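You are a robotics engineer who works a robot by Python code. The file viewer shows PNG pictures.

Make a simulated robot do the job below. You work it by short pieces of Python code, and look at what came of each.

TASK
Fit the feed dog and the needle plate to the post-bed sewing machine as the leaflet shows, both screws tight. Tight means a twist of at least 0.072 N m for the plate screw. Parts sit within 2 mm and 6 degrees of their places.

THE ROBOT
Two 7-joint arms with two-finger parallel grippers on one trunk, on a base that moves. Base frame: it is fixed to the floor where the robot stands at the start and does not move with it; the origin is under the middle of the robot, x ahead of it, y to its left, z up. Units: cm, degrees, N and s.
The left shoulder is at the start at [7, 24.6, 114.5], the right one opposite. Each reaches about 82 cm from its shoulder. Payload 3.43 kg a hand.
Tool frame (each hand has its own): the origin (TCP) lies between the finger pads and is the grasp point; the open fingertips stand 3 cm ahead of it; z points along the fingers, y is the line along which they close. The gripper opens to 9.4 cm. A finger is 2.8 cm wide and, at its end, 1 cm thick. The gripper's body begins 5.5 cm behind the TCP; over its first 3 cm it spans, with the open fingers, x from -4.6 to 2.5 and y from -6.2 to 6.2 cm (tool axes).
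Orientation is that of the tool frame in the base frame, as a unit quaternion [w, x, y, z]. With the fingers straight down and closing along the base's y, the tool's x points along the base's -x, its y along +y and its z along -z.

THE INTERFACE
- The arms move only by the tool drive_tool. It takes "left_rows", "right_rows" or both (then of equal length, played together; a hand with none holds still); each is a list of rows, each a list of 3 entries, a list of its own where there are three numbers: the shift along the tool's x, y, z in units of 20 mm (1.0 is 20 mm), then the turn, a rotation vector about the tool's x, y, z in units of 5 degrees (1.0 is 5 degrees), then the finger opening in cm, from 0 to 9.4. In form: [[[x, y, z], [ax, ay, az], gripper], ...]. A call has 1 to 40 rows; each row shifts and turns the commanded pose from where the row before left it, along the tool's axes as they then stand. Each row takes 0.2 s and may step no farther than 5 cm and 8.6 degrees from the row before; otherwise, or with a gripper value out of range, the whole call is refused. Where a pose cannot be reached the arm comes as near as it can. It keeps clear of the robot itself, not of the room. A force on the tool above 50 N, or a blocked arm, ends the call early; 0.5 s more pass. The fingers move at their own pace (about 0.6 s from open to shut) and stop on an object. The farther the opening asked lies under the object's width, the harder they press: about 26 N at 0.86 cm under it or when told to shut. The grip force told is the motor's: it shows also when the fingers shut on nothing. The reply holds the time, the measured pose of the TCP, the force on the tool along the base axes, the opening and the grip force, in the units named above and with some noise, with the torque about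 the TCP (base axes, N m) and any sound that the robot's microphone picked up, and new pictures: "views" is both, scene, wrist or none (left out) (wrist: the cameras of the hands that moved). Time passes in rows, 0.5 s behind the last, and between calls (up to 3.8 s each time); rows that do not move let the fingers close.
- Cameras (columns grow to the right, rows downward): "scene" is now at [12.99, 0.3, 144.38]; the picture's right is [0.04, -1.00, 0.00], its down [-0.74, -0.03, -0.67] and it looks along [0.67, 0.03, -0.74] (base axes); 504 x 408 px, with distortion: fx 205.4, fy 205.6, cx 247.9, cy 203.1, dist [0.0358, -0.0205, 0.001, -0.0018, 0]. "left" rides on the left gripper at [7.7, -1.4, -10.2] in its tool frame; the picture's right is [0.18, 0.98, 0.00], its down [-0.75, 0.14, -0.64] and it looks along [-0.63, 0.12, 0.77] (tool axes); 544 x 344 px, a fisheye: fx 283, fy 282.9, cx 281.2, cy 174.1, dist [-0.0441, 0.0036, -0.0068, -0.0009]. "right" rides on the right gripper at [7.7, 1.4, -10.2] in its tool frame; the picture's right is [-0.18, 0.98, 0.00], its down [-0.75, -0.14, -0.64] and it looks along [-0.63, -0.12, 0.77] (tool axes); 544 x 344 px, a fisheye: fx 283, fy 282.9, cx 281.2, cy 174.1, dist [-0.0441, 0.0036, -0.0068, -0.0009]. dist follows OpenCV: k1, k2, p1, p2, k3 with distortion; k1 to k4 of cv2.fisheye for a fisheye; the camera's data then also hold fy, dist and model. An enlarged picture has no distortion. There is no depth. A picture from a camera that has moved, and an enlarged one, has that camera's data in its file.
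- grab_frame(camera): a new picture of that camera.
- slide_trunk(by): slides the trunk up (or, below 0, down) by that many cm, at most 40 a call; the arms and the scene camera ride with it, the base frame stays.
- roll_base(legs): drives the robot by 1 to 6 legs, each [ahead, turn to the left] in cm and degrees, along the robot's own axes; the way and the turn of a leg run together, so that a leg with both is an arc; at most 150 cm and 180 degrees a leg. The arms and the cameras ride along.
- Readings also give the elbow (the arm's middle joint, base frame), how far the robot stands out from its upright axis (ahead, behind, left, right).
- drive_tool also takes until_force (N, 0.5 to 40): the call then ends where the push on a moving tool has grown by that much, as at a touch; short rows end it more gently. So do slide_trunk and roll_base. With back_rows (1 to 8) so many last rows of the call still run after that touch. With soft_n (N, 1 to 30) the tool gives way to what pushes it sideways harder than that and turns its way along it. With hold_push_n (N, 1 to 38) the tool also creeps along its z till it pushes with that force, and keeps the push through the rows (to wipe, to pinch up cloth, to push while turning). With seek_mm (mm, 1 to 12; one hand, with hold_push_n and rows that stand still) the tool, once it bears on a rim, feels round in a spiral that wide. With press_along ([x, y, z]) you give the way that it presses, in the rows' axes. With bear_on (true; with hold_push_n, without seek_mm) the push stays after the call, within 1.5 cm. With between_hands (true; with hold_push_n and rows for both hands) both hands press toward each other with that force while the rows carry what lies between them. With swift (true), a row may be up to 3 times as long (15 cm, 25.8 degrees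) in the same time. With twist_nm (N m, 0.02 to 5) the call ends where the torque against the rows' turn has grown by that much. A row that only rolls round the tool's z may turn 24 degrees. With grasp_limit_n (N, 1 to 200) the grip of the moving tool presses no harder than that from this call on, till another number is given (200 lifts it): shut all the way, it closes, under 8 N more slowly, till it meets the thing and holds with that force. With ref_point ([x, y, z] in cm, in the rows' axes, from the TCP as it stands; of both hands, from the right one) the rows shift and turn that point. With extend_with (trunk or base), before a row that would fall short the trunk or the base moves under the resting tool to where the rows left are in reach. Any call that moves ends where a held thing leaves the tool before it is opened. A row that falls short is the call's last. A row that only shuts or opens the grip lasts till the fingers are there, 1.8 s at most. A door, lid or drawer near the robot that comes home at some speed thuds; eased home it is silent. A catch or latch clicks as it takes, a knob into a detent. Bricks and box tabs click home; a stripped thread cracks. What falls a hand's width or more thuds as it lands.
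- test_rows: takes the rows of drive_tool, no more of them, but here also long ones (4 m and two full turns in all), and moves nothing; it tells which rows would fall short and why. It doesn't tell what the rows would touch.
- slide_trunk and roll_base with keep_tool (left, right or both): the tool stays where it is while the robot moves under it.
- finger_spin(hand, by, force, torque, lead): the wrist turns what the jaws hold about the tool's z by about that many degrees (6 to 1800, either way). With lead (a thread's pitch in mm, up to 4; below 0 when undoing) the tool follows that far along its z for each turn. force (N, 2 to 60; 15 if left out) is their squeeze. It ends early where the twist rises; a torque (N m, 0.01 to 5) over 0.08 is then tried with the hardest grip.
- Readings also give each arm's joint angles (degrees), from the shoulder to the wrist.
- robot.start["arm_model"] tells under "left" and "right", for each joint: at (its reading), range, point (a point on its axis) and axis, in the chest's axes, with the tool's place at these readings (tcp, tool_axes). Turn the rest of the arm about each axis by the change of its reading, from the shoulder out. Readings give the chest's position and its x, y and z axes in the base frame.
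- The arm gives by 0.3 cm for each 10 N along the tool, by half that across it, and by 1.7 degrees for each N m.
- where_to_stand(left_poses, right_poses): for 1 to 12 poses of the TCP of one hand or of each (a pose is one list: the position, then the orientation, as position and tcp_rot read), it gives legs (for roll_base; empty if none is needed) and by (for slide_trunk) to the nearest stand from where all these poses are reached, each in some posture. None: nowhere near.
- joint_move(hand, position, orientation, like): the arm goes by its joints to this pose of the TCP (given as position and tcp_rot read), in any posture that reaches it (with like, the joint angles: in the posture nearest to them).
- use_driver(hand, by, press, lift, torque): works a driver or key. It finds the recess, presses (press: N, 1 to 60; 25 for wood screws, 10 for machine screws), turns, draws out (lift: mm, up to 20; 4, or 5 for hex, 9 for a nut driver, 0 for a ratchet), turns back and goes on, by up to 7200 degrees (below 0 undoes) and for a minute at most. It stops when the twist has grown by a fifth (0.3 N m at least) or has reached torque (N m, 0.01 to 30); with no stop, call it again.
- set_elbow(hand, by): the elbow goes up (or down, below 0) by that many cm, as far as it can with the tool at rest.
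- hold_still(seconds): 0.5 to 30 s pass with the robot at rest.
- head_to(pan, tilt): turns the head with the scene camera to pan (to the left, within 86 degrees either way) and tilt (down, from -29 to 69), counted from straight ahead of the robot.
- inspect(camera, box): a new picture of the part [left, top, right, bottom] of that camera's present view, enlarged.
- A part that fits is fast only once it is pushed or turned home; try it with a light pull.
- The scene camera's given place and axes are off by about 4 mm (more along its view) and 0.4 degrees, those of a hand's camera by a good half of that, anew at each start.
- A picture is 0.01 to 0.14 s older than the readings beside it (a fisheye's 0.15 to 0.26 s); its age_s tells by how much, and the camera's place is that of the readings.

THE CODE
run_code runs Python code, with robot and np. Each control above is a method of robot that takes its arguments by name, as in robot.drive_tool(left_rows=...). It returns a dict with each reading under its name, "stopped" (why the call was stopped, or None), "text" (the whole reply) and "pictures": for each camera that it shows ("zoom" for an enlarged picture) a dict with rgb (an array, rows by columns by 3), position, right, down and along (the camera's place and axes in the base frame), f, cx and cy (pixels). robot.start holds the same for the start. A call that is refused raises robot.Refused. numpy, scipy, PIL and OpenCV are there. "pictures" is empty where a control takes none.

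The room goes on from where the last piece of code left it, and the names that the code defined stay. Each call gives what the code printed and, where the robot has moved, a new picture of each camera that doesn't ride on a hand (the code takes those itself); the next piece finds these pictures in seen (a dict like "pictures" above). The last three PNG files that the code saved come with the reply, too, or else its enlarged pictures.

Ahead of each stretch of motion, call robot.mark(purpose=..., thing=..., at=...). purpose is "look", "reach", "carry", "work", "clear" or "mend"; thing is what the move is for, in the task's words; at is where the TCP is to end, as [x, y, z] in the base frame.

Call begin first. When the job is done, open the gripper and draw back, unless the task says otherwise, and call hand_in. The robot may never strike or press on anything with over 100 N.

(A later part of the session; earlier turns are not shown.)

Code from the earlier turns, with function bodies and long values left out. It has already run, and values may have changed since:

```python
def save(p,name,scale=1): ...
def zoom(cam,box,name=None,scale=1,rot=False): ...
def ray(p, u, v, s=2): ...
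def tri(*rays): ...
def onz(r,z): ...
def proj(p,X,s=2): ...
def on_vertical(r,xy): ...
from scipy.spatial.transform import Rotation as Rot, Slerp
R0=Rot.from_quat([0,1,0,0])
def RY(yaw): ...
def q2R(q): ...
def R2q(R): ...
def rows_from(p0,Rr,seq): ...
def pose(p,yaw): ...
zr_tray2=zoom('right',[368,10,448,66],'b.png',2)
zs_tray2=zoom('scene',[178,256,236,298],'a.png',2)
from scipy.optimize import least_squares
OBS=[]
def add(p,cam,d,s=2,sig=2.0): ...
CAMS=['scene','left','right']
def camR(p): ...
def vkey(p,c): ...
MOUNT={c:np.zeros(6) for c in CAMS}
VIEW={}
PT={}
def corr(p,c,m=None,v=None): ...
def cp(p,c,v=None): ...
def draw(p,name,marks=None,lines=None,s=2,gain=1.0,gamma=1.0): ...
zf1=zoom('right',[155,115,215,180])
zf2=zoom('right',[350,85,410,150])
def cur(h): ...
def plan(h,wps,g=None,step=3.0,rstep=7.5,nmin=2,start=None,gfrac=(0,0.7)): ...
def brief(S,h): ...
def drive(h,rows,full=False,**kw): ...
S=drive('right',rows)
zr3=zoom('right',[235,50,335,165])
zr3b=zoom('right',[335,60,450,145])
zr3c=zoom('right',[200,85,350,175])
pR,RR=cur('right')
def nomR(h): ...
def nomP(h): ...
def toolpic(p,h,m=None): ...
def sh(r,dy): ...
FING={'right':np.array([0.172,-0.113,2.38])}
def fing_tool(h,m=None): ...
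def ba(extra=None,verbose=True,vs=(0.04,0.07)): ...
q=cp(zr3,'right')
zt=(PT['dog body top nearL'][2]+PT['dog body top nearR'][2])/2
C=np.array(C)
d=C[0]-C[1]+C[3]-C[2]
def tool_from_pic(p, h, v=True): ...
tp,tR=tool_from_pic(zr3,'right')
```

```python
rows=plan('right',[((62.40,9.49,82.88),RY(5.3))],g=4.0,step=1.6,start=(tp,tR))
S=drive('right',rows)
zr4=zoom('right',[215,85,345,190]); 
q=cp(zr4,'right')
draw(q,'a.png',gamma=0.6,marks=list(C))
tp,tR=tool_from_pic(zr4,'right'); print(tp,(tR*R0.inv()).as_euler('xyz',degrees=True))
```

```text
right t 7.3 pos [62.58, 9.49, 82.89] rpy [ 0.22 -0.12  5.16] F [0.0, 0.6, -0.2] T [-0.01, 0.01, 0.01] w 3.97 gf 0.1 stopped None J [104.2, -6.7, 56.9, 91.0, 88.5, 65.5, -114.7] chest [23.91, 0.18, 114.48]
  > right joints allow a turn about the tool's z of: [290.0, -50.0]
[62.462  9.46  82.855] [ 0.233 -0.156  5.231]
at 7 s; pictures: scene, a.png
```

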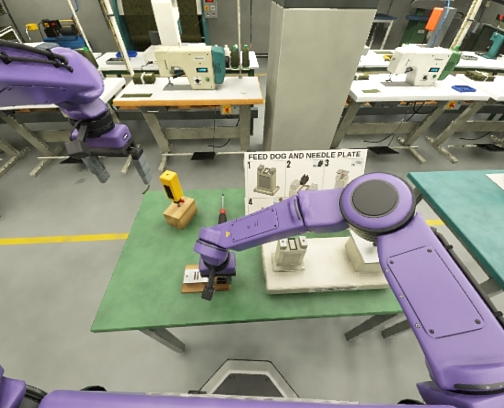

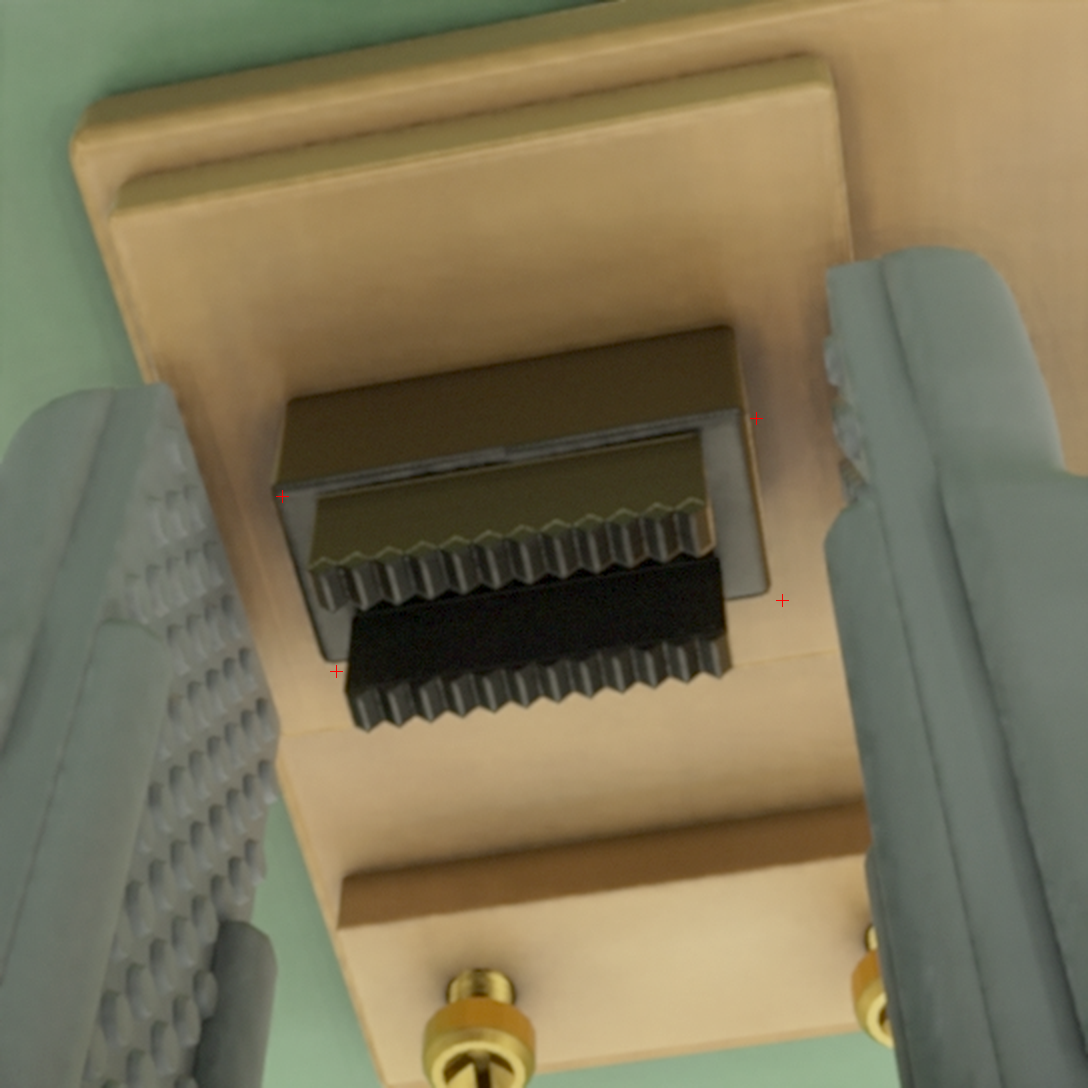

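```python
add(zr4,'right',{'dog body top nearL':(744,407),'dog body top nearR':(272,487),'dog body top farR':(327,662),'dog body top farL':(772,592),'dog bot nearL':(734,324),'dog bot nearR':(287,401),'dogblock nearL':(833,80),'dogblock nearR':(110,217),'sblk nearR':(338,928),'dogblock farR':(277,738)},sig=3)
Z=[0,0,0]
S=drive('right',[[Z,Z,3.0],[Z,Z,2.1],[Z,Z,2.1]])
zr5=zoom('right',[215,85,345,190]); draw(zr5,'a.png',gamma=0.6)
tp,tR=tool_from_pic(zr5,'right'); print(tp,(tR*R0.inv()).as_euler('xyz',degrees=True))
```

```text
right t 8.5 pos [62.59, 9.52, 82.86] rpy [ 0.22 -0.12  5.16] F [0.4, -0.4, 1.3] T [-0.03, -0.02, 0.01] w 2.91 gf 24.2 stopped None J [104.1, -6.7, 56.9, 90.8, 88.5, 65.5, -114.7] chest [23.9, 0.18, 114.48]
  > right joints allow a turn about the tool's z of: [290.0, -50.0]
[62.46   9.499 82.833] [ 0.23  -0.141  5.229]
at 9 s; pictures: scene, a.png
```

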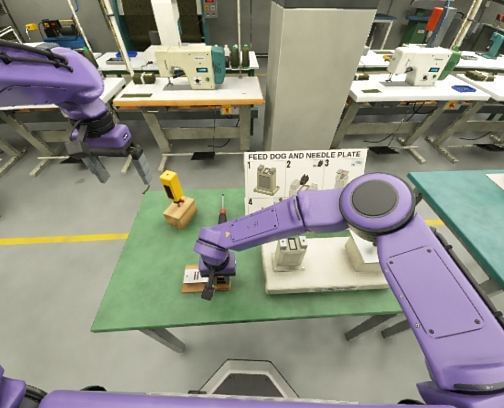

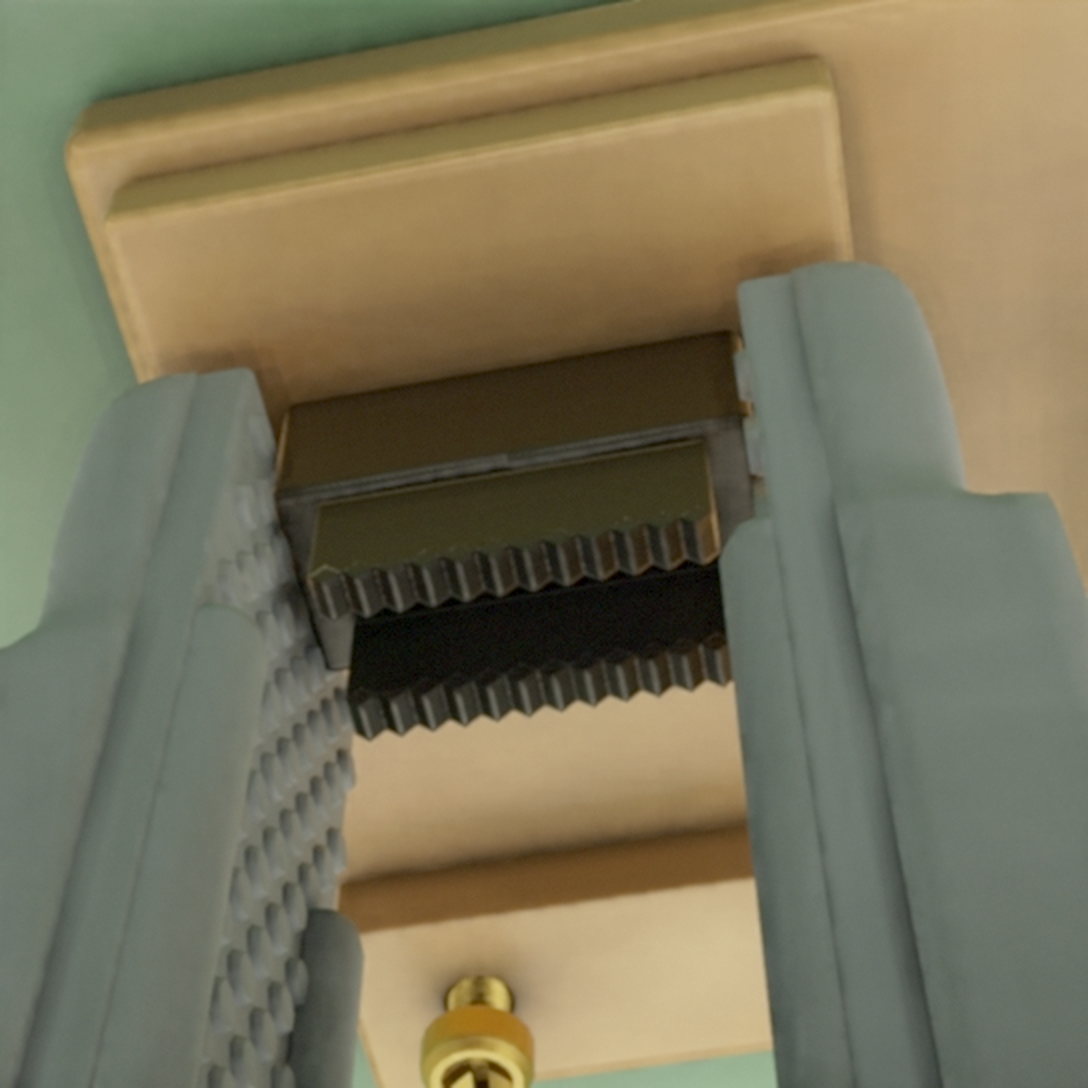

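```python
postc=(PT['holeL']+PT['holeR'])/2; print(postc)
d=PT['holeL']-PT['holeR']; print(np.degrees(np.arctan2(-d[0],d[1])))
rows=plan('right',[((62.5,9.5,87),RY(5.3)),((63.3,7.5,97),RY(-20)),((66,-2,101),RY(-60)),((postc[0],postc[1],99.6),RY(-84.7))],step=3.0,start=(tp,tR))
print(len(rows),robot.test_rows(right_rows=rows)['text'])
robot.mark(purpose='carry',thing='feed dog',at=[68.4,-11.2,96.6])
S=drive('right',rows)
r=robot.grab_frame(camera='right'); save(r['pictures']['right'],'b.png',2)
zr6=zoom('right',[215,45,345,200]); draw(zr6,'a.png',gamma=0.7)
tp,tR=tool_from_pic(zr6,'right'); print(tp,(tR*R0.inv()).as_euler('xyz',degrees=True))
```

```text
[ 68.416 -11.159  94.737]
5.374379790167877
15 every row is in reach
right t 12.1 pos [68.41, -11.4, 99.71] rpy [ -0.15   0.17 -84.89] F [-0.7, -0.1, -0.5] T [0.02, -0.02, 0.0] w 2.91 gf 23.5 stopped None J [129.8, 32.9, 53.5, 111.6, 94.8, 81.3, -55.8] chest [23.77, -0.06, 114.53]
  > right joints allow a turn about the tool's z of: [230.0, -110.0]
[ 68.434 -11.322  99.86 ] [ -0.076   0.087 -84.895]
at 12 s; pictures: scene, b.png, a.png
```

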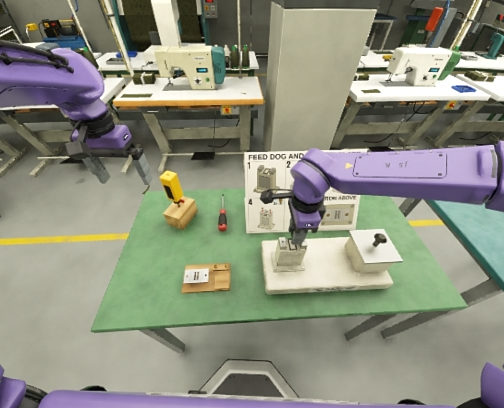

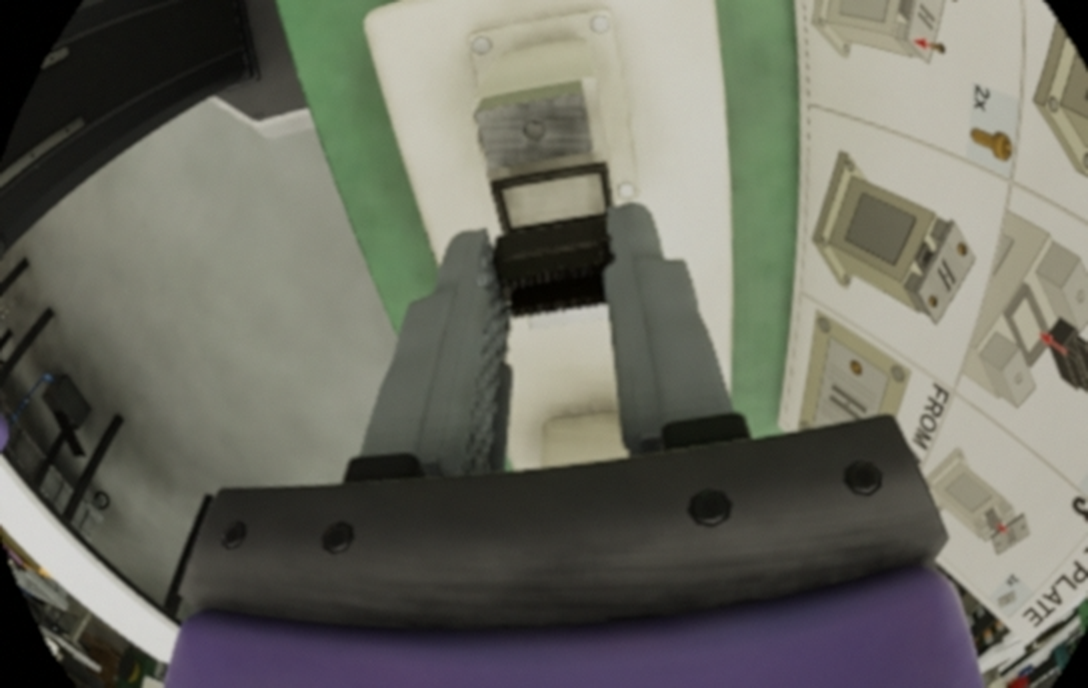

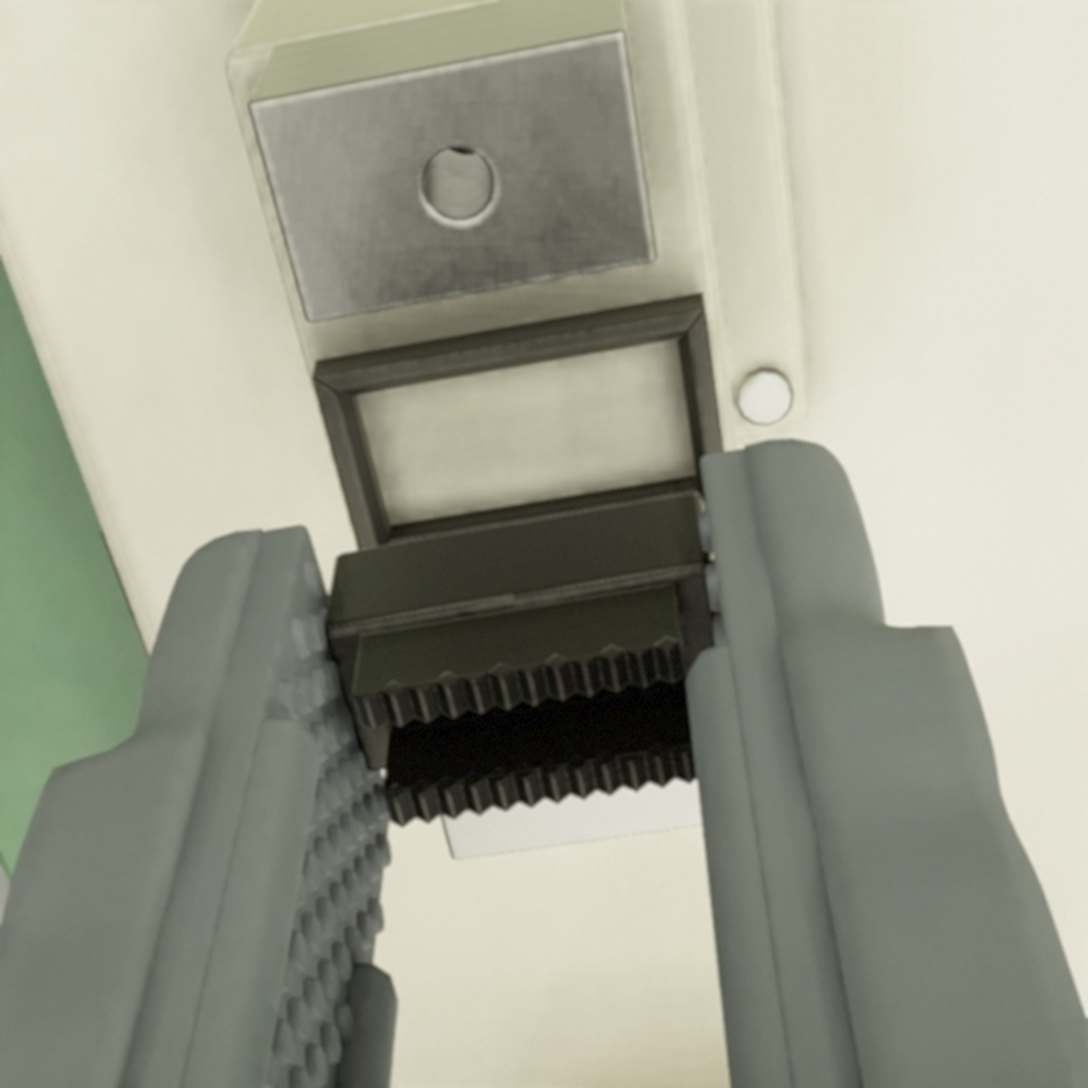

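```python
add(zr6,'right',{'holeL':(459,186),'bossL nearL':(249,101),'bossL farL':(624,31),'bossL farR':(656,260),'bossL nearR':(307,322),'bossR nearR':(453,859),'rim nearL':(314,378),'rim farL':(704,312),'rim bot nearL':(317,360)},sig=2.5)
add(zr5,'right',{'dogblock nearL':(832,82),'dogblock nearR':(106,220),'screwR_':(480,1078)},sig=3)
def planar(X):
    # level faces
    r=[]
    zb=[X[k][2] for k in X if (k.startswith('boss') and 'bot' not in k) or k in('holeL','holeR')]; r+=list((np.array(zb)-np.mean(zb))/0.01)
    zb=[X[k][2] for k in X if k.startswith(('plate ','slot'))]; r+=list((np.array(zb)-np.mean(zb))/0.01)
    zb=[X[k][2] for k in X if k.startswith('rim ') and 'bot' not in k]; r+=list((np.array(zb)-np.mean(zb))/0.01)
    return r
ba(extra=planar,verbose=False,vs=(0.05,0.08))
for n in sorted(PT):
    if n.startswith(('dog','hole','boss','rim','floor')): print(n,PT[n])
def in_tool(p,h,X):
    tp,tR=tool_from_pic(p,h); return tR.inv().apply(np.array(X)-tp)
zt=np.mean([PT['dog body top '+k][2] for k in ('nearL','nearR','farL','farR')])
q5=cp(zr5,'right')
D=np.array([onz(ray(q5,*uv),zt) for uv in [(746,413),(275,494),(329,670)]])
print(D); Dt=in_tool(zr5,'right',D); print('dog in tool',Dt,(Dt[0]+Dt[2])/2)
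tp,tR=tool_from_pic(zr6,'right'); q6=cp(zr6,'right')
print([proj(q6,tp+tR.apply(x)) for x in Dt])
postc=(PT['holeL']+PT['holeR'])/2; rimc=np.mean([PT['rim '+k] for k in ('nearL','nearR','farL','farR')],0)
print('post',postc,'rim',rimc,'dog now',tp+tR.apply((Dt[0]+Dt[2])/2),tp,(tR*R0.inv()).as_euler('xyz',degrees=True))
```

```text
scene [-0.14  -0.349  0.189 -0.142  0.136 -0.115] sd [0.117 0.13  0.135 0.098 0.106 0.102]
left [0.071 0.122 0.155 0.182 0.241 0.1  ] sd [0.083 0.116 0.135 0.111 0.106 0.106]
right [ 0.091 -0.182  0.435  0.12   0.141 -0.074] sd [0.033 0.093 0.114 0.087 0.085 0.096]
rms 0.43509455976960687 view rms [0.014 0.027 0.027 0.037 0.028 0.029] fing {'right': array([ 0.038, -0.012,  2.847])}
bossL bot nearL [66.56  -7.573 93.062]
bossL bot nearR [66.697 -9.31  93.091]
bossL farL [69.458 -7.288 94.744]
bossL farR [69.614 -9.056 94.75 ]
bossL nearL [66.527 -7.549 94.74 ]
bossL nearR [66.679 -9.303 94.742]
bossR farL [ 69.974 -13.067  94.746]
bossR farR [ 70.142 -14.825  94.752]
bossR nearL [ 67.06  -13.336  94.743]
bossR nearR [ 67.213 -15.082  94.746]
dog body top farL [62.848 10.988 80.55 ]
dog body top farR [63.102  8.044 80.583]
dog body top nearL [61.52  10.865 80.518]
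dog body top nearR [61.811  7.897 80.498]
dog bot nearL [61.471 10.863 79.513]
dog bot nearR [61.775  7.918 79.467]
dogblock farL [64.095 11.881 79.409]
dogblock farR [64.515  7.369 79.439]
dogblock nearL [60.022 11.535 79.303]
dogblock nearR [60.474  6.991 79.303]
floor farL [ 69.761 -10.35   93.195]
floor farR [ 69.991 -11.818  93.012]
holeL [68.074 -8.31  94.743]
holeR [ 68.607 -14.084  94.743]
rim bot nearL [ 66.41  -10.322  93.088]
rim farL [70.067 -9.997 93.45 ]
rim farR [ 70.265 -12.063  93.448]
rim nearL [ 66.414 -10.314  93.451]
rim nearR [ 66.614 -12.389  93.444]
[[61.524 10.878 80.537]
 [61.814  7.942 80.537]
 [63.165  8.069 80.537]]
dog in tool [[ 0.834  1.453  2.299]
 [ 0.813 -1.497  2.287]
 [-0.544 -1.494  2.29 ]] [ 0.145 -0.021  2.295]
[array([707.826, 561.731]), array([326.028, 627.392]), array([369.8  , 770.063])]
post [ 68.34  -11.197  94.743] rim [ 68.34  -11.191  93.448] dog now [ 68.412 -11.152  97.535] [ 68.449 -11.298  99.829] [ -0.076   0.116 -84.814]
at 12 s; pictures: none, as the robot has not moved
```

```python
dogT=(Dt[0]+Dt[2])/2
Rt=RY(-85.0)
tgt=np.array([68.34,-11.194,94.24+0.65])-Rt.apply(dogT)
rows=plan('right',[(tgt,Rt)],step=1.0,start=(tp,tR)); print(len(rows),tgt)
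S=drive('right',rows)
zr7=zoom('right',[215,45,345,200]); q=cp(zr7,'right'); draw(q,'a.png',gamma=0.7,marks=[PT[k] for k in ('holeL','bossL nearL','bossL farL','bossL farR','bossL nearR','rim nearL','rim farL')])
tp,tR=tool_from_pic(zr7,'right'); print(tp,(tR*R0.inv()).as_euler('xyz',degrees=True),tp+tR.apply(dogT))
```

```text
5 [ 68.373 -11.337  97.185]
right t 13.5 pos [68.42, -11.4, 97.13] rpy [ -0.15   0.17 -84.89] F [0.5, 0.0, -1.0] T [0.0, -0.02, 0.0] w 2.91 gf 23.4 stopped None J [127.0, 32.5, 52.4, 112.1, 93.0, 77.9, -53.3] chest [23.77, -0.07, 114.53]
  > right joints allow a turn about the tool's z of: [250.0, -110.0]
[ 68.389 -11.277  97.098] [ -0.114   0.109 -85.027] [ 68.351 -11.131  94.804]
at 13 s; pictures: scene, a.png
```

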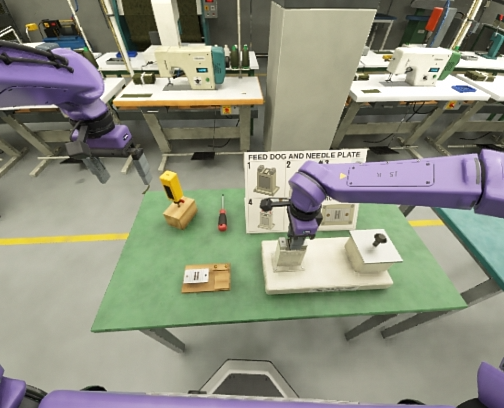

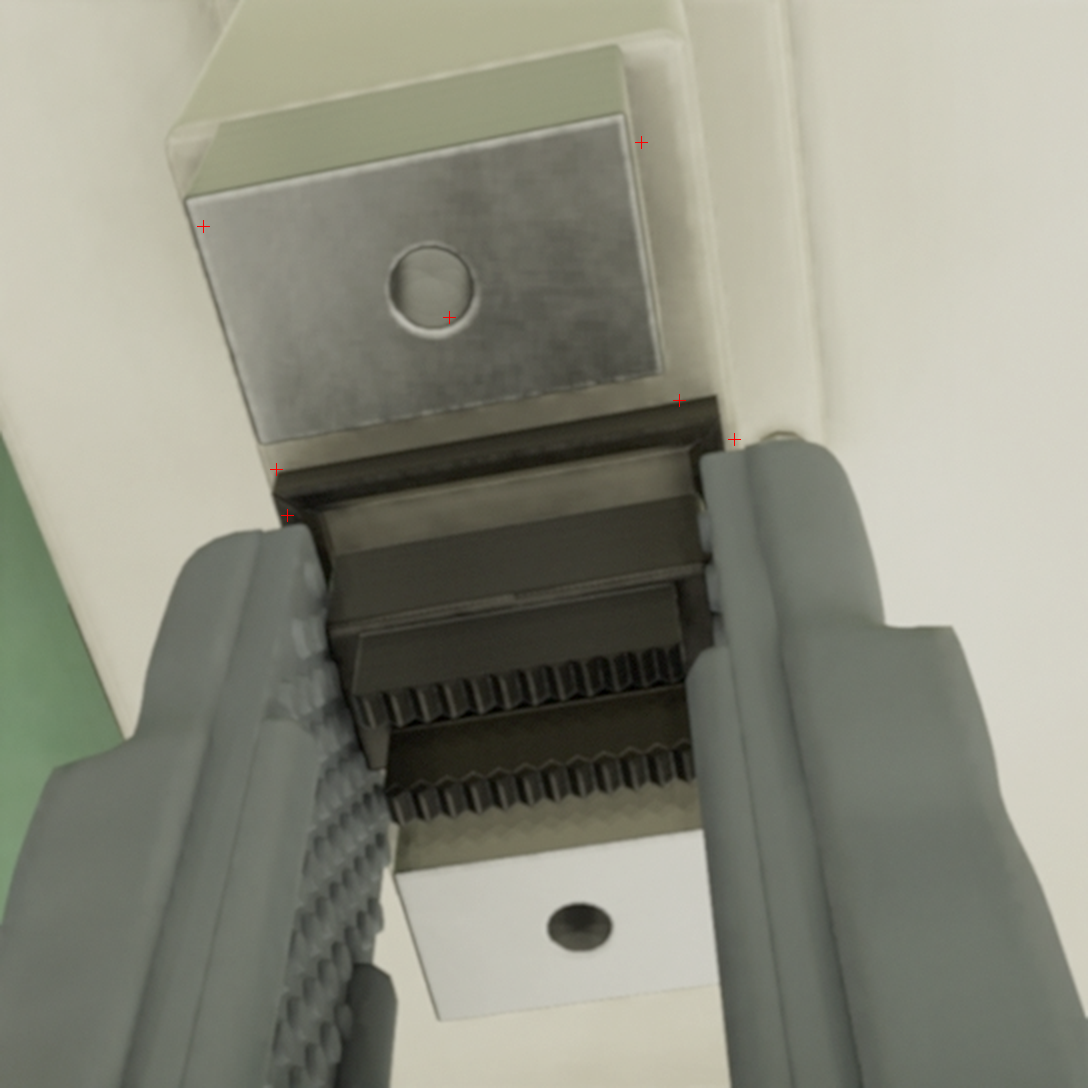

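```python
def fitview(p,h,d,s=2,sig=2.0,vs=(0.12,0.15),PTS=None):
    PTS=PTS or PT
    def f(v):
        q=cp(p,h,v=v)
        return np.concatenate([(proj(q,PTS[k],s)-uv)/sig for k,uv in d.items()]+[v/np.array([vs[0]]*3+[vs[1]]*3)])
    sol=least_squares(f,np.zeros(6)); VIEW[vkey(p,h)]=sol.x
    print('view',sol.x,'res px',(sol.fun[:-6]*sig).round(1))
    return tool_from_pic(p,h)
d7={'holeL':(432,290),'bossL nearL':(186,199),'bossL farL':(624,113),'bossL farR':(664,373),'bossL nearR':(260,445),'bossR nearL':(393,874),'bossR nearR':(439,1022),'holeR':(580,927),'rim nearL':(273,494),'rim bot nearL':(277,473)}
tp,tR=fitview(zr7,'right',d7); print(tp,(tR*R0.inv()).as_euler('xyz',degrees=True),tp+tR.apply(dogT))
add(zr7,'right',d7,sig=2.5)
ba(extra=planar,verbose=False,vs=(0.08,0.1))
zt=np.mean([PT['dog body top '+k][2] for k in ('nearL','nearR','farL','farR')])
D=np.array([onz(ray(cp(zr5,'right'),*uv),zt) for uv in [(746,413),(275,494),(329,670)]]); Dt=in_tool(zr5,'right',D); dogT=(Dt[0]+Dt[2])/2
tp,tR=tool_from_pic(zr7,'right'); postc=(PT['holeL']+PT['holeR'])/2
print(dogT,'post',postc,'dog',tp+tR.apply(dogT),tp,(tR*R0.inv()).as_euler('xyz',degrees=True))
for k,v in VIEW.items(): print(k[:4],v)
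```

```text
view [ 0.097  0.17   0.009 -0.052  0.098 -0.027] res px [ 0.3  0.2 -0.7 -0.6 -0.2  0.6 -0.9  1.7 -0.1 -1.7  2.2  0.7  0.6 -0.9  0.6  1.  -1.  -1.3 -0.   0.7]
[ 68.493 -11.434  97.207] [ -0.066   0.047 -84.944] [ 68.457 -11.29   94.913]
scene [-0.131 -0.335  0.221 -0.14   0.109 -0.077] sd [0.13  0.142 0.15  0.113 0.119 0.116]
left [0.076 0.129 0.152 0.174 0.235 0.126] sd [0.098 0.123 0.145 0.122 0.117 0.119]
right [ 0.106 -0.167  0.446  0.12   0.161 -0.059] sd [0.037 0.095 0.116 0.1   0.099 0.107]
rms 0.42296976171423756 view rms [0.03  0.059 0.034 0.034 0.03  0.039] fing {'right': array([0.016, 0.005, 2.846])}
[ 0.132 -0.002  2.278] post [ 68.331 -11.163  94.73 ] dog [ 68.448 -11.255  94.901] [ 68.465 -11.388  97.18 ] [ -0.093   0.057 -84.99 ]
('left', np.float64(43.03), np.float64(30.06), np.float64(123.3)) [-0.009  0.065  0.043 -0.042  0.026  0.037]
('left', np.float64(67.15), np.float64(30.02), np.float64(123.2)) [ 0.021 -0.044 -0.035  0.078  0.023 -0.011]
('right', np.float64(26.47), np.float64(-9.2), np.float64(132.43)) [-0.022  0.02   0.023  0.003 -0.026  0.025]
('right', np.float64(50.54), np.float64(-9.23), np.float64(132.43)) [-0.011 -0.098 -0.076  0.001  0.014 -0.007]
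('scene', np.float64(12.99), np.float64(0.3), np.float64(144.38)) [-0.013 -0.025 -0.028 -0.011  0.017 -0.035]
('scene', np.float64(36.98), np.float64(0.29), np.float64(144.37)) [ 0.004  0.001  0.034 -0.004 -0.005  0.026]
('right', np.float64(54.4), np.float64(9.96), np.float64(98.24)) [-0.021 -0.025  0.024  0.032 -0.049  0.051]
('right', np.float64(54.66), np.float64(10.14), np.float64(93.09)) [ 0.036  0.014 -0.012  0.008  0.001  0.022]
('right', np.float64(54.66), np.float64(10.18), np.float64(93.07)) [ 0.012 -0.     0.019 -0.002  0.004  0.006]
('right', np.float64(69.19), np.float64(-3.56), np.float64(110.12)) [-0.027 -0.082  0.002  0.042  0.052 -0.099]
('right', np.float64(69.17), np.float64(-3.52), np.float64(107.36)) [ 0.076  0.12   0.003 -0.048  0.047 -0.01 ]
at 13 s; pictures: none, as the robot has not moved
```

```python
def steps(R,deltas,g):
    return [[[float(x) for x in R.inv().apply(d)/2],[0,0,0],g] for d in deltas]
e=postc-(tp+tR.apply(dogT))
rows=steps(tR,[[e[0],e[1],-0.1],[0,0,-0.15],[0,0,-0.15],[0,0,-0.15],[0,0,-0.12],[0,0,-0.1],[0,0,-0.1],[0,0,-0.1]],2.1)
S=drive('right',rows,until_force=4)
zr8=zoom('right',[215,45,345,200]); draw(zr8,'a.png',gamma=0.7)
```

```text
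right t 15.0 pos [68.32, -11.34, 96.72] rpy [ -0.08  -0.08 -84.73] F [-0.2, -1.5, -1.6] T [-0.06, -0.06, 0.02] w 2.91 gf 23.3 stopped stopped in row 5 (right hand): the force on the tool changed by as much as was asked; the commanded pose now lies on the row's line, as far along as the tool got J [126.8, 32.0, 52.1, 112.3, 92.9, 77.2, -52.6] chest [23.79, -0.09, 114.58]
  > right joints allow a turn about the tool's z of: [220.0, -120.0]
  > stopped in row 5 (right hand): the force on the tool changed by as much as was asked; the commanded pose now lies on the row's line, as far along as the tool got
at 15 s; pictures: scene, a.png
```

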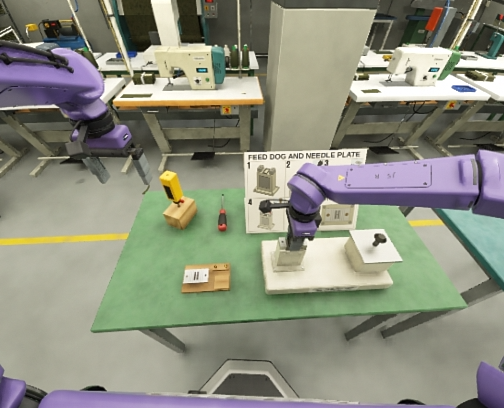

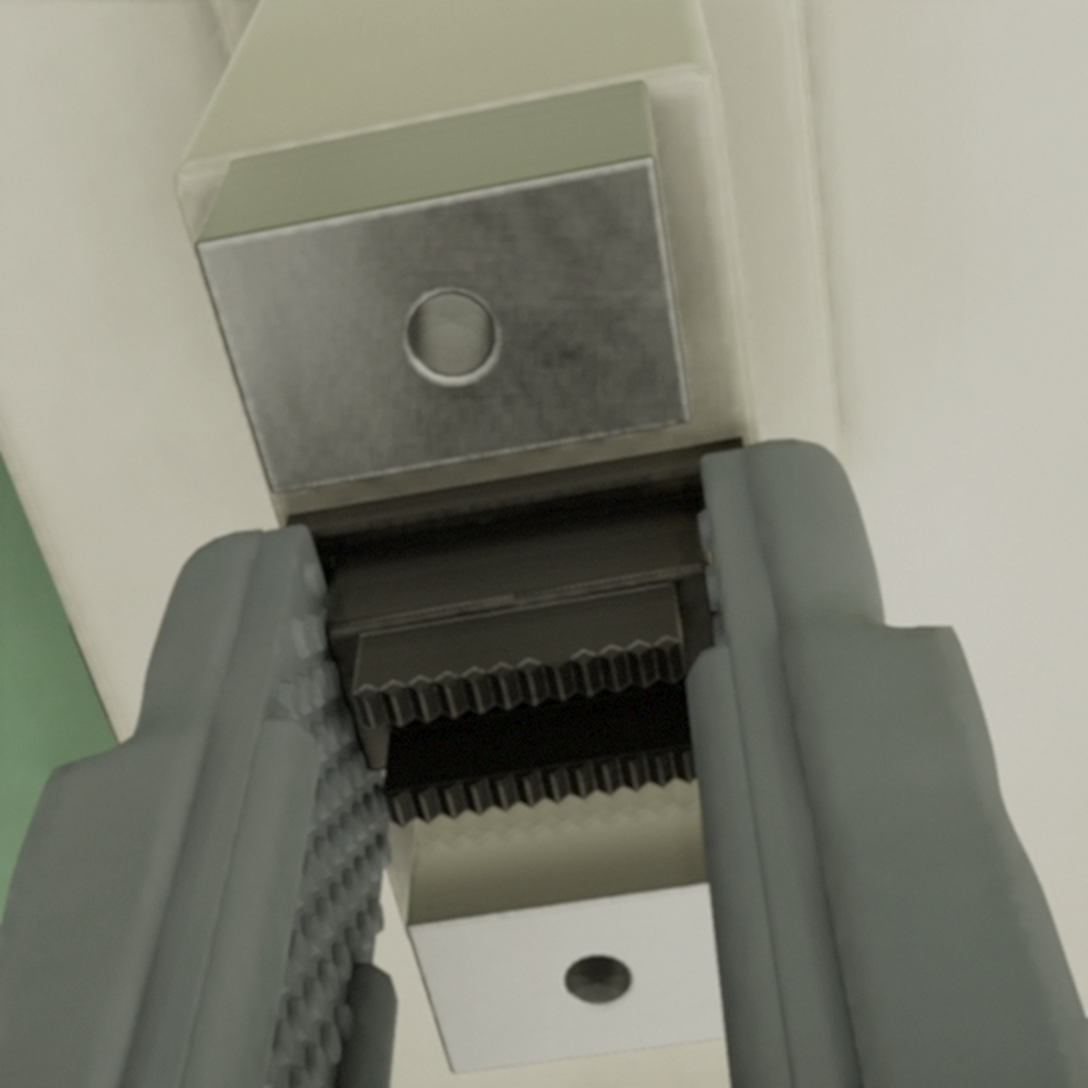

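```python
d8={'holeL':(453,337),'bossL nearL':(196,243),'bossL farL':(653,156),'bossL farR':(690,420),'bossL nearR':(273,493),'bossR nearL':(409,924),'bossR nearR':(453,1073),'holeR':(598,979),'rim bot nearL':(289,515)}
tp,tR=fitview(zr8,'right',d8); print(tp,(tR*R0.inv()).as_euler('xyz',degrees=True),'dog',tp+tR.apply(dogT),'post',postc)
for k in ('rim nearL','rim bot nearL','bossL bot nearL','bossL bot nearR','dog body top nearL','dog bot nearL','dog bot nearR','dogblock nearL','dogblock farR'): print(k,PT[k])
zs8=zoom('scene',[275,225,315,262],'b.png',2)
```

```text
view [-0.037 -0.035  0.07  -0.024  0.015 -0.004] res px [-1.  -1.   1.5 -0.3 -1.1  0.2  0.   1.5  0.1 -1.4 -0.5  1.5  0.6 -0.8  0.8 -0.1 -0.2  0.6]
[ 68.319 -11.284  96.597] [ -0.093  -0.011 -84.925] dog [ 68.302 -11.154  94.319] post [ 68.331 -11.163  94.73 ]
rim nearL [ 66.41  -10.284  93.437]
rim bot nearL [ 66.405 -10.288  93.074]
bossL bot nearL [66.556 -7.542 93.05 ]
bossL bot nearR [66.692 -9.278 93.078]
dog body top nearL [61.525 10.898 80.521]
dog bot nearL [61.475 10.897 79.517]
dog bot nearR [61.778  7.953 79.469]
dogblock nearL [60.028 11.568 79.306]
dogblock farR [64.517  7.404 79.44 ]
at 15 s; pictures: b.png
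```

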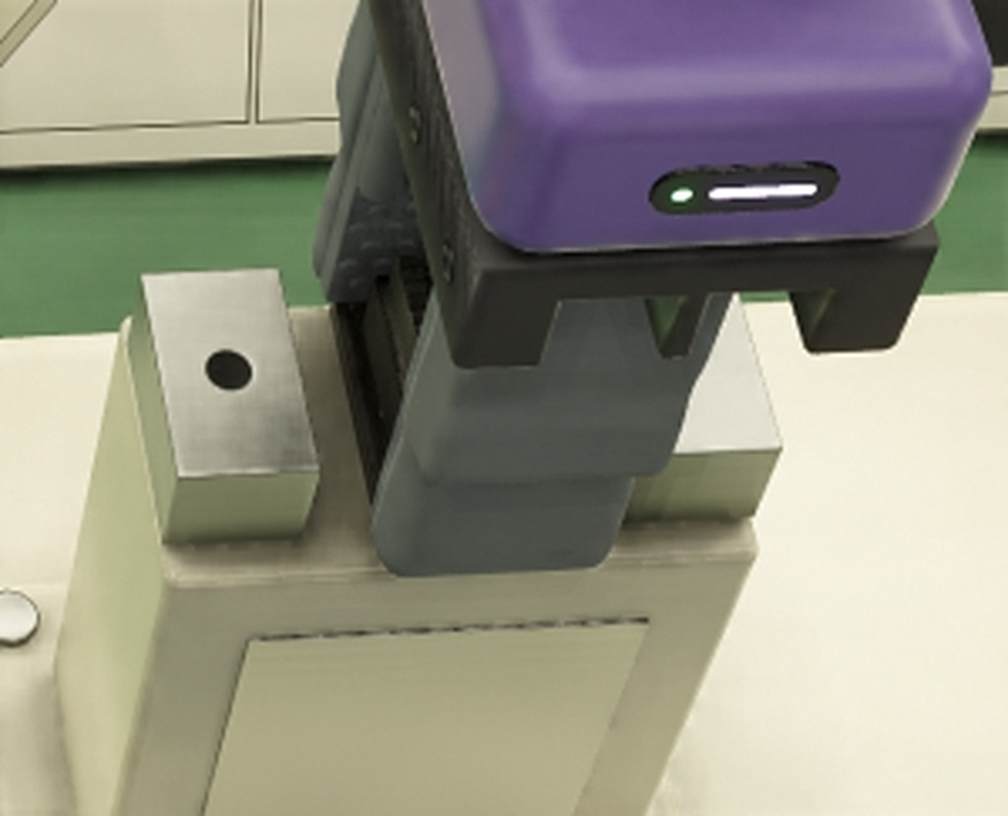

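```python
robot.mark(purpose='work',thing='feed dog',at=[68.3,-11.3,96.5])
S=drive('right',[[Z,Z,2.1]]*5,hold_push_n=10)
zr9=zoom('right',[215,45,345,200]); draw(zr9,'a.png',gamma=0.6)
```

```text
right t 16.1 pos [68.27, -11.32, 96.46] rpy [  0.08  -0.08 -84.89] F [0.7, -5.8, 10.4] T [-0.14, -0.06, 0.08] w 2.91 gf 24.4 stopped None J [126.5, 31.9, 51.9, 112.5, 92.3, 76.7, -51.9] chest [23.78, -0.02, 114.63]
  > right joints allow a turn about the tool's z of: [220.0, -120.0]
at 16 s; pictures: scene, a.png
```

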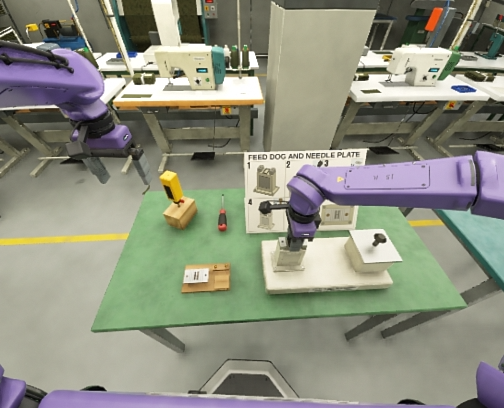

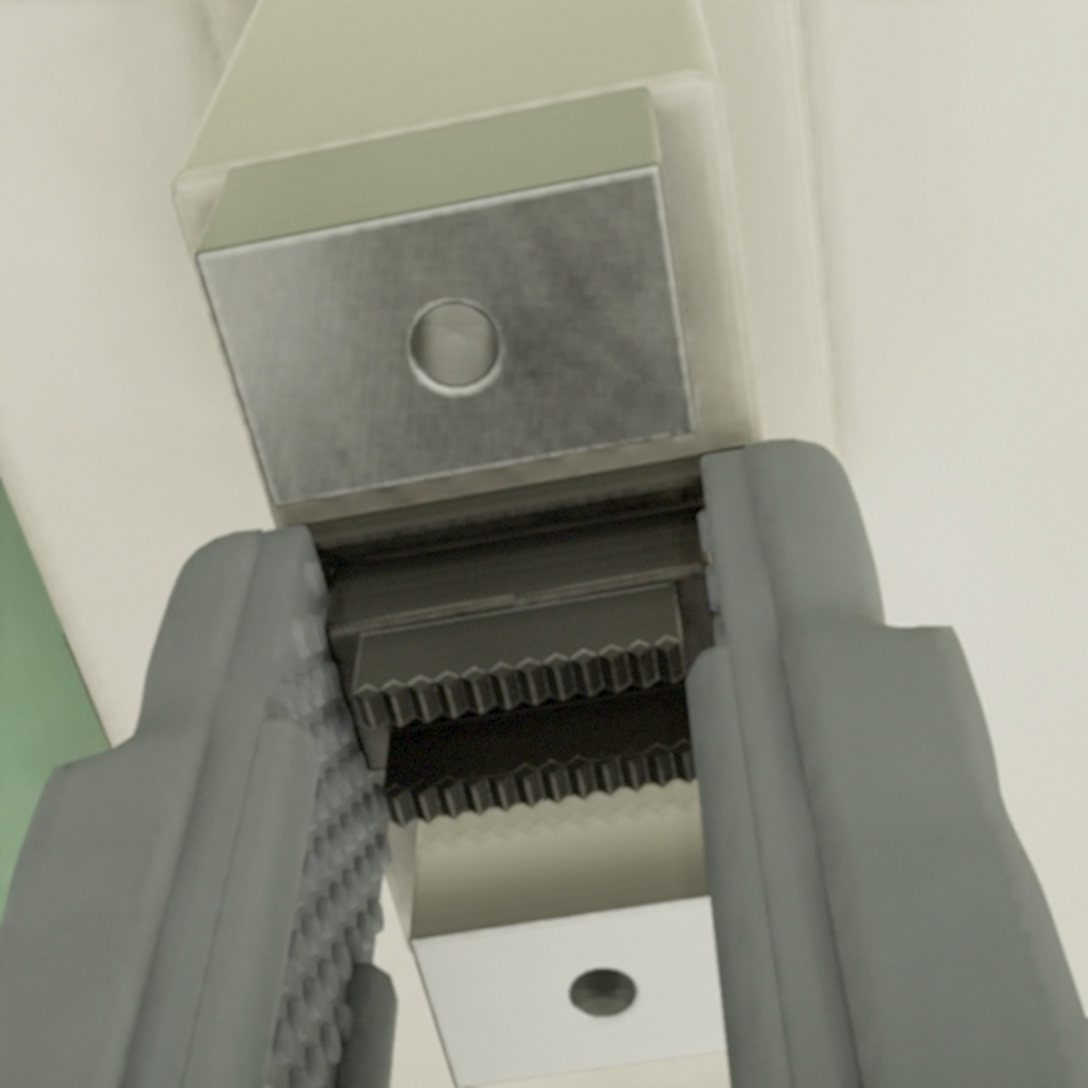

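```python
d9={'holeL':(456,347),'bossL nearL':(196,253),'bossL farL':(659,164),'bossL farR':(695,431),'bossL nearR':(275,505),'bossR nearL':(412,939),'holeR':(603,992)}
tp,tR=fitview(zr9,'right',d9); print(tp,(tR*R0.inv()).as_euler('xyz',degrees=True),'dog',tp+tR.apply(dogT),'post',postc)
```

```text
view [ 0.224 -0.091  0.017  0.019  0.082  0.032] res px [-0.5 -0.6  1.3  0.3 -1.   0.2  1.3  0.6 -0.7 -0.9 -0.5  0.4  0.6 -0.2]
[ 68.273 -11.284  96.415] [  0.314  -0.168 -84.998] dog [ 68.272 -11.159  94.136] post [ 68.331 -11.163  94.73 ]
at 16 s; pictures: none, as the robot has not moved
```

```python
robot.mark(purpose='clear',thing='feed dog',at=[68.3,-11.3,100.5])
rows=[[Z,Z,3.3],[Z,Z,3.9]]+steps(tR,[[0,0,0.4],[0,0,1.0],[0,0,1.6],[0,0,1.3]],4.2)
for r_,g in zip(rows[3:],(4.6,5.2,5.8)): r_[2]=g
S=drive('right',rows)
zr10=zoom('right',[225,35,335,165]); draw(zr10,'a.png',gamma=0.7)
```

```text
right t 18.2 pos [68.25, -11.2, 100.22] rpy [ -0.33  -0.15 -84.73] F [-0.1, 0.2, 0.3] T [-0.01, 0.02, -0.03] w 5.84 gf 0.1 stopped None J [130.3, 32.5, 53.9, 111.5, 95.1, 82.1, -55.9] chest [23.88, -0.01, 114.52]
  > right joints allow a turn about the tool's z of: [230.0, -110.0]
at 18 s; pictures: scene, a.png
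```

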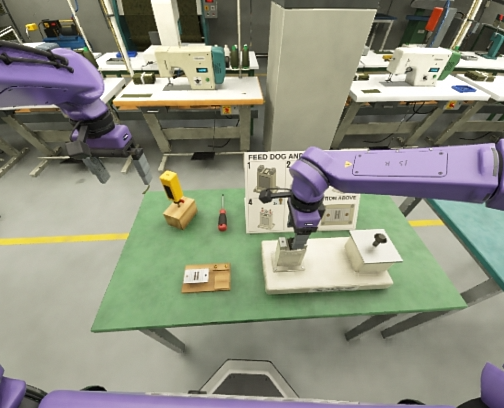

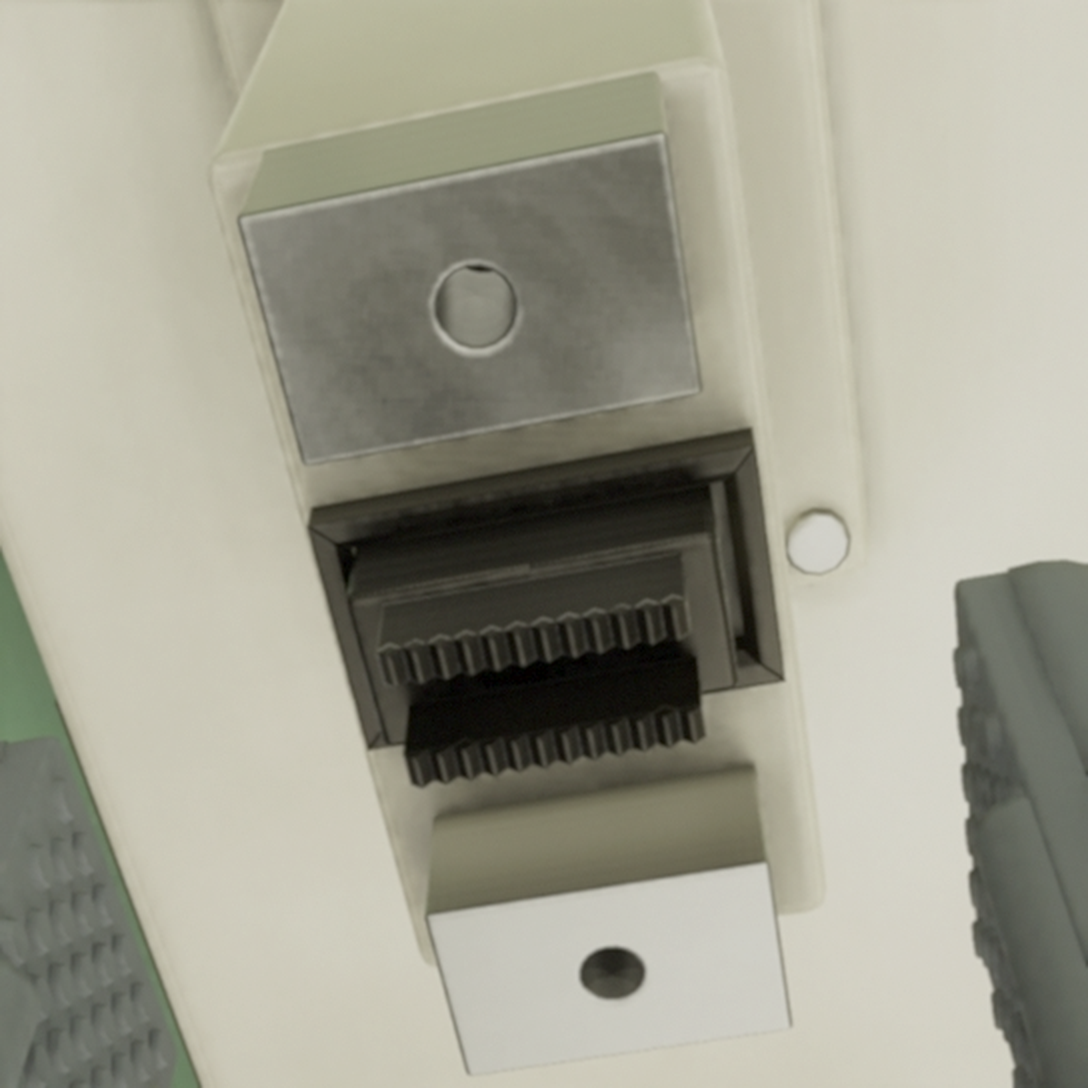

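```python
d10={'holeL':(476,308),'bossL nearL':(238,217),'bossL farL':(665,133),'bossL farR':(701,390),'bossL nearR':(305,464),'bossR nearL':(428,914),'bossR nearR':(469,1075),'bossR farL':(766,863),'bossR farR':(792,1025),'holeR':(612,972),'rim nearL':(309,526),'rim farL':(753,446),'rim farR':(785,680),'rim nearR':(368,749),'rim bot nearL':(313,509)}
add(zr10,'right',d10,sig=2.5)
ba(extra=planar,verbose=False,vs=(0.09,0.12))
postc=(PT['holeL']+PT['holeR'])/2; print('post',postc)
q=cp(zr10,'right')
B=np.array([onz(ray(q,*uv),postc[2]-0.58) for uv in [(348,595),(714,532),(736,686)]]); print('dog body',B,(B[0]+B[2])/2)
for zz in (0.3,0.4,0.5):
    B=np.array([onz(ray(q,*uv),postc[2]+zz) for uv in [(378,650),(684,600),(705,736),(411,782)]]); print('blades',zz,B.mean(0),np.linalg.norm(B[0]-B[1]),np.linalg.norm(B[2]-B[1]))
tp,tR=tool_from_pic(zr10,'right')
plc=(PT['plate holeL']+PT['plate holeR'])/2; d=PT['plate holeL']-PT['plate holeR']; print(plc,np.degrees(np.arctan2(-d[0],d[1])))
print('tray top',tri(ray(cp(zr_tray2,'right'),914,238),ray(cp(zs_tray2,'scene'),57,680),ray(cp(zr3b,'right'),1008,15)))
rows=plan('right',[((67.2,-3,100.5),RY(-84.7)),((64.6,12.5,95),RY(-84.7)),((plc[0],plc[1],86.3),RY(-84.7))],g=6.0,step=3.2,start=(tp,tR))
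print(len(rows),robot.test_rows(right_rows=rows)['text'])
robot.mark(purpose='reach',thing='needle plate',at=[63.7,17.7,82.4])
S=drive('right',rows)
zr11=zoom('right',[205,30,355,200]); draw(zr11,'a.png',gamma=0.9)
```

```text
scene [-0.115 -0.328  0.194 -0.124  0.106 -0.087] sd [0.134 0.145 0.155 0.121 0.127 0.123]
left [0.074 0.138 0.134 0.17  0.223 0.11 ] sd [0.103 0.125 0.149 0.128 0.124 0.126]
right [ 0.098 -0.174  0.451  0.114  0.161 -0.049] sd [0.037 0.095 0.116 0.104 0.104 0.11 ]
rms 0.42271372161545584 view rms [0.035 0.067 0.04  0.04  0.039 0.053] fing {'right': array([ 0.019, -0.003,  2.853])}
post [ 68.338 -11.183  94.74 ]
dog body [[ 66.747 -10.614  94.16 ]
 [ 69.692 -10.357  94.16 ]
 [ 69.813 -11.701  94.16 ]] [ 68.28  -11.157  94.16 ]
blades 0.3 [ 68.275 -11.17   95.04 ] 2.378463016379747 1.1697468909537712
blades 0.4 [ 68.28  -11.118  95.14 ] 2.362473208557715 1.1618829772170607
blades 0.5 [ 68.286 -11.067  95.24 ] 2.3464834007356976 1.1540190634803518
[63.678 17.654 80.146] 5.26895081647486
tray top (array([58.96 , 21.689, 78.469]), [0.066, 0.055, 0.025])
13 every row is in reach
right t 21.3 pos [63.76, 17.58, 86.29] rpy [ -0.08   0.08 -85.06] F [0.8, -0.8, 0.3] T [-0.01, -0.04, 0.02] w 5.95 gf 0.0 stopped None J [102.1, -20.0, 60.9, 70.6, 93.0, 75.1, -34.1] chest [23.8, 0.01, 115.01]
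  > right joints allow a turn about the tool's z of: [200.0, -130.0]
at 21 s; pictures: scene, a.png
```

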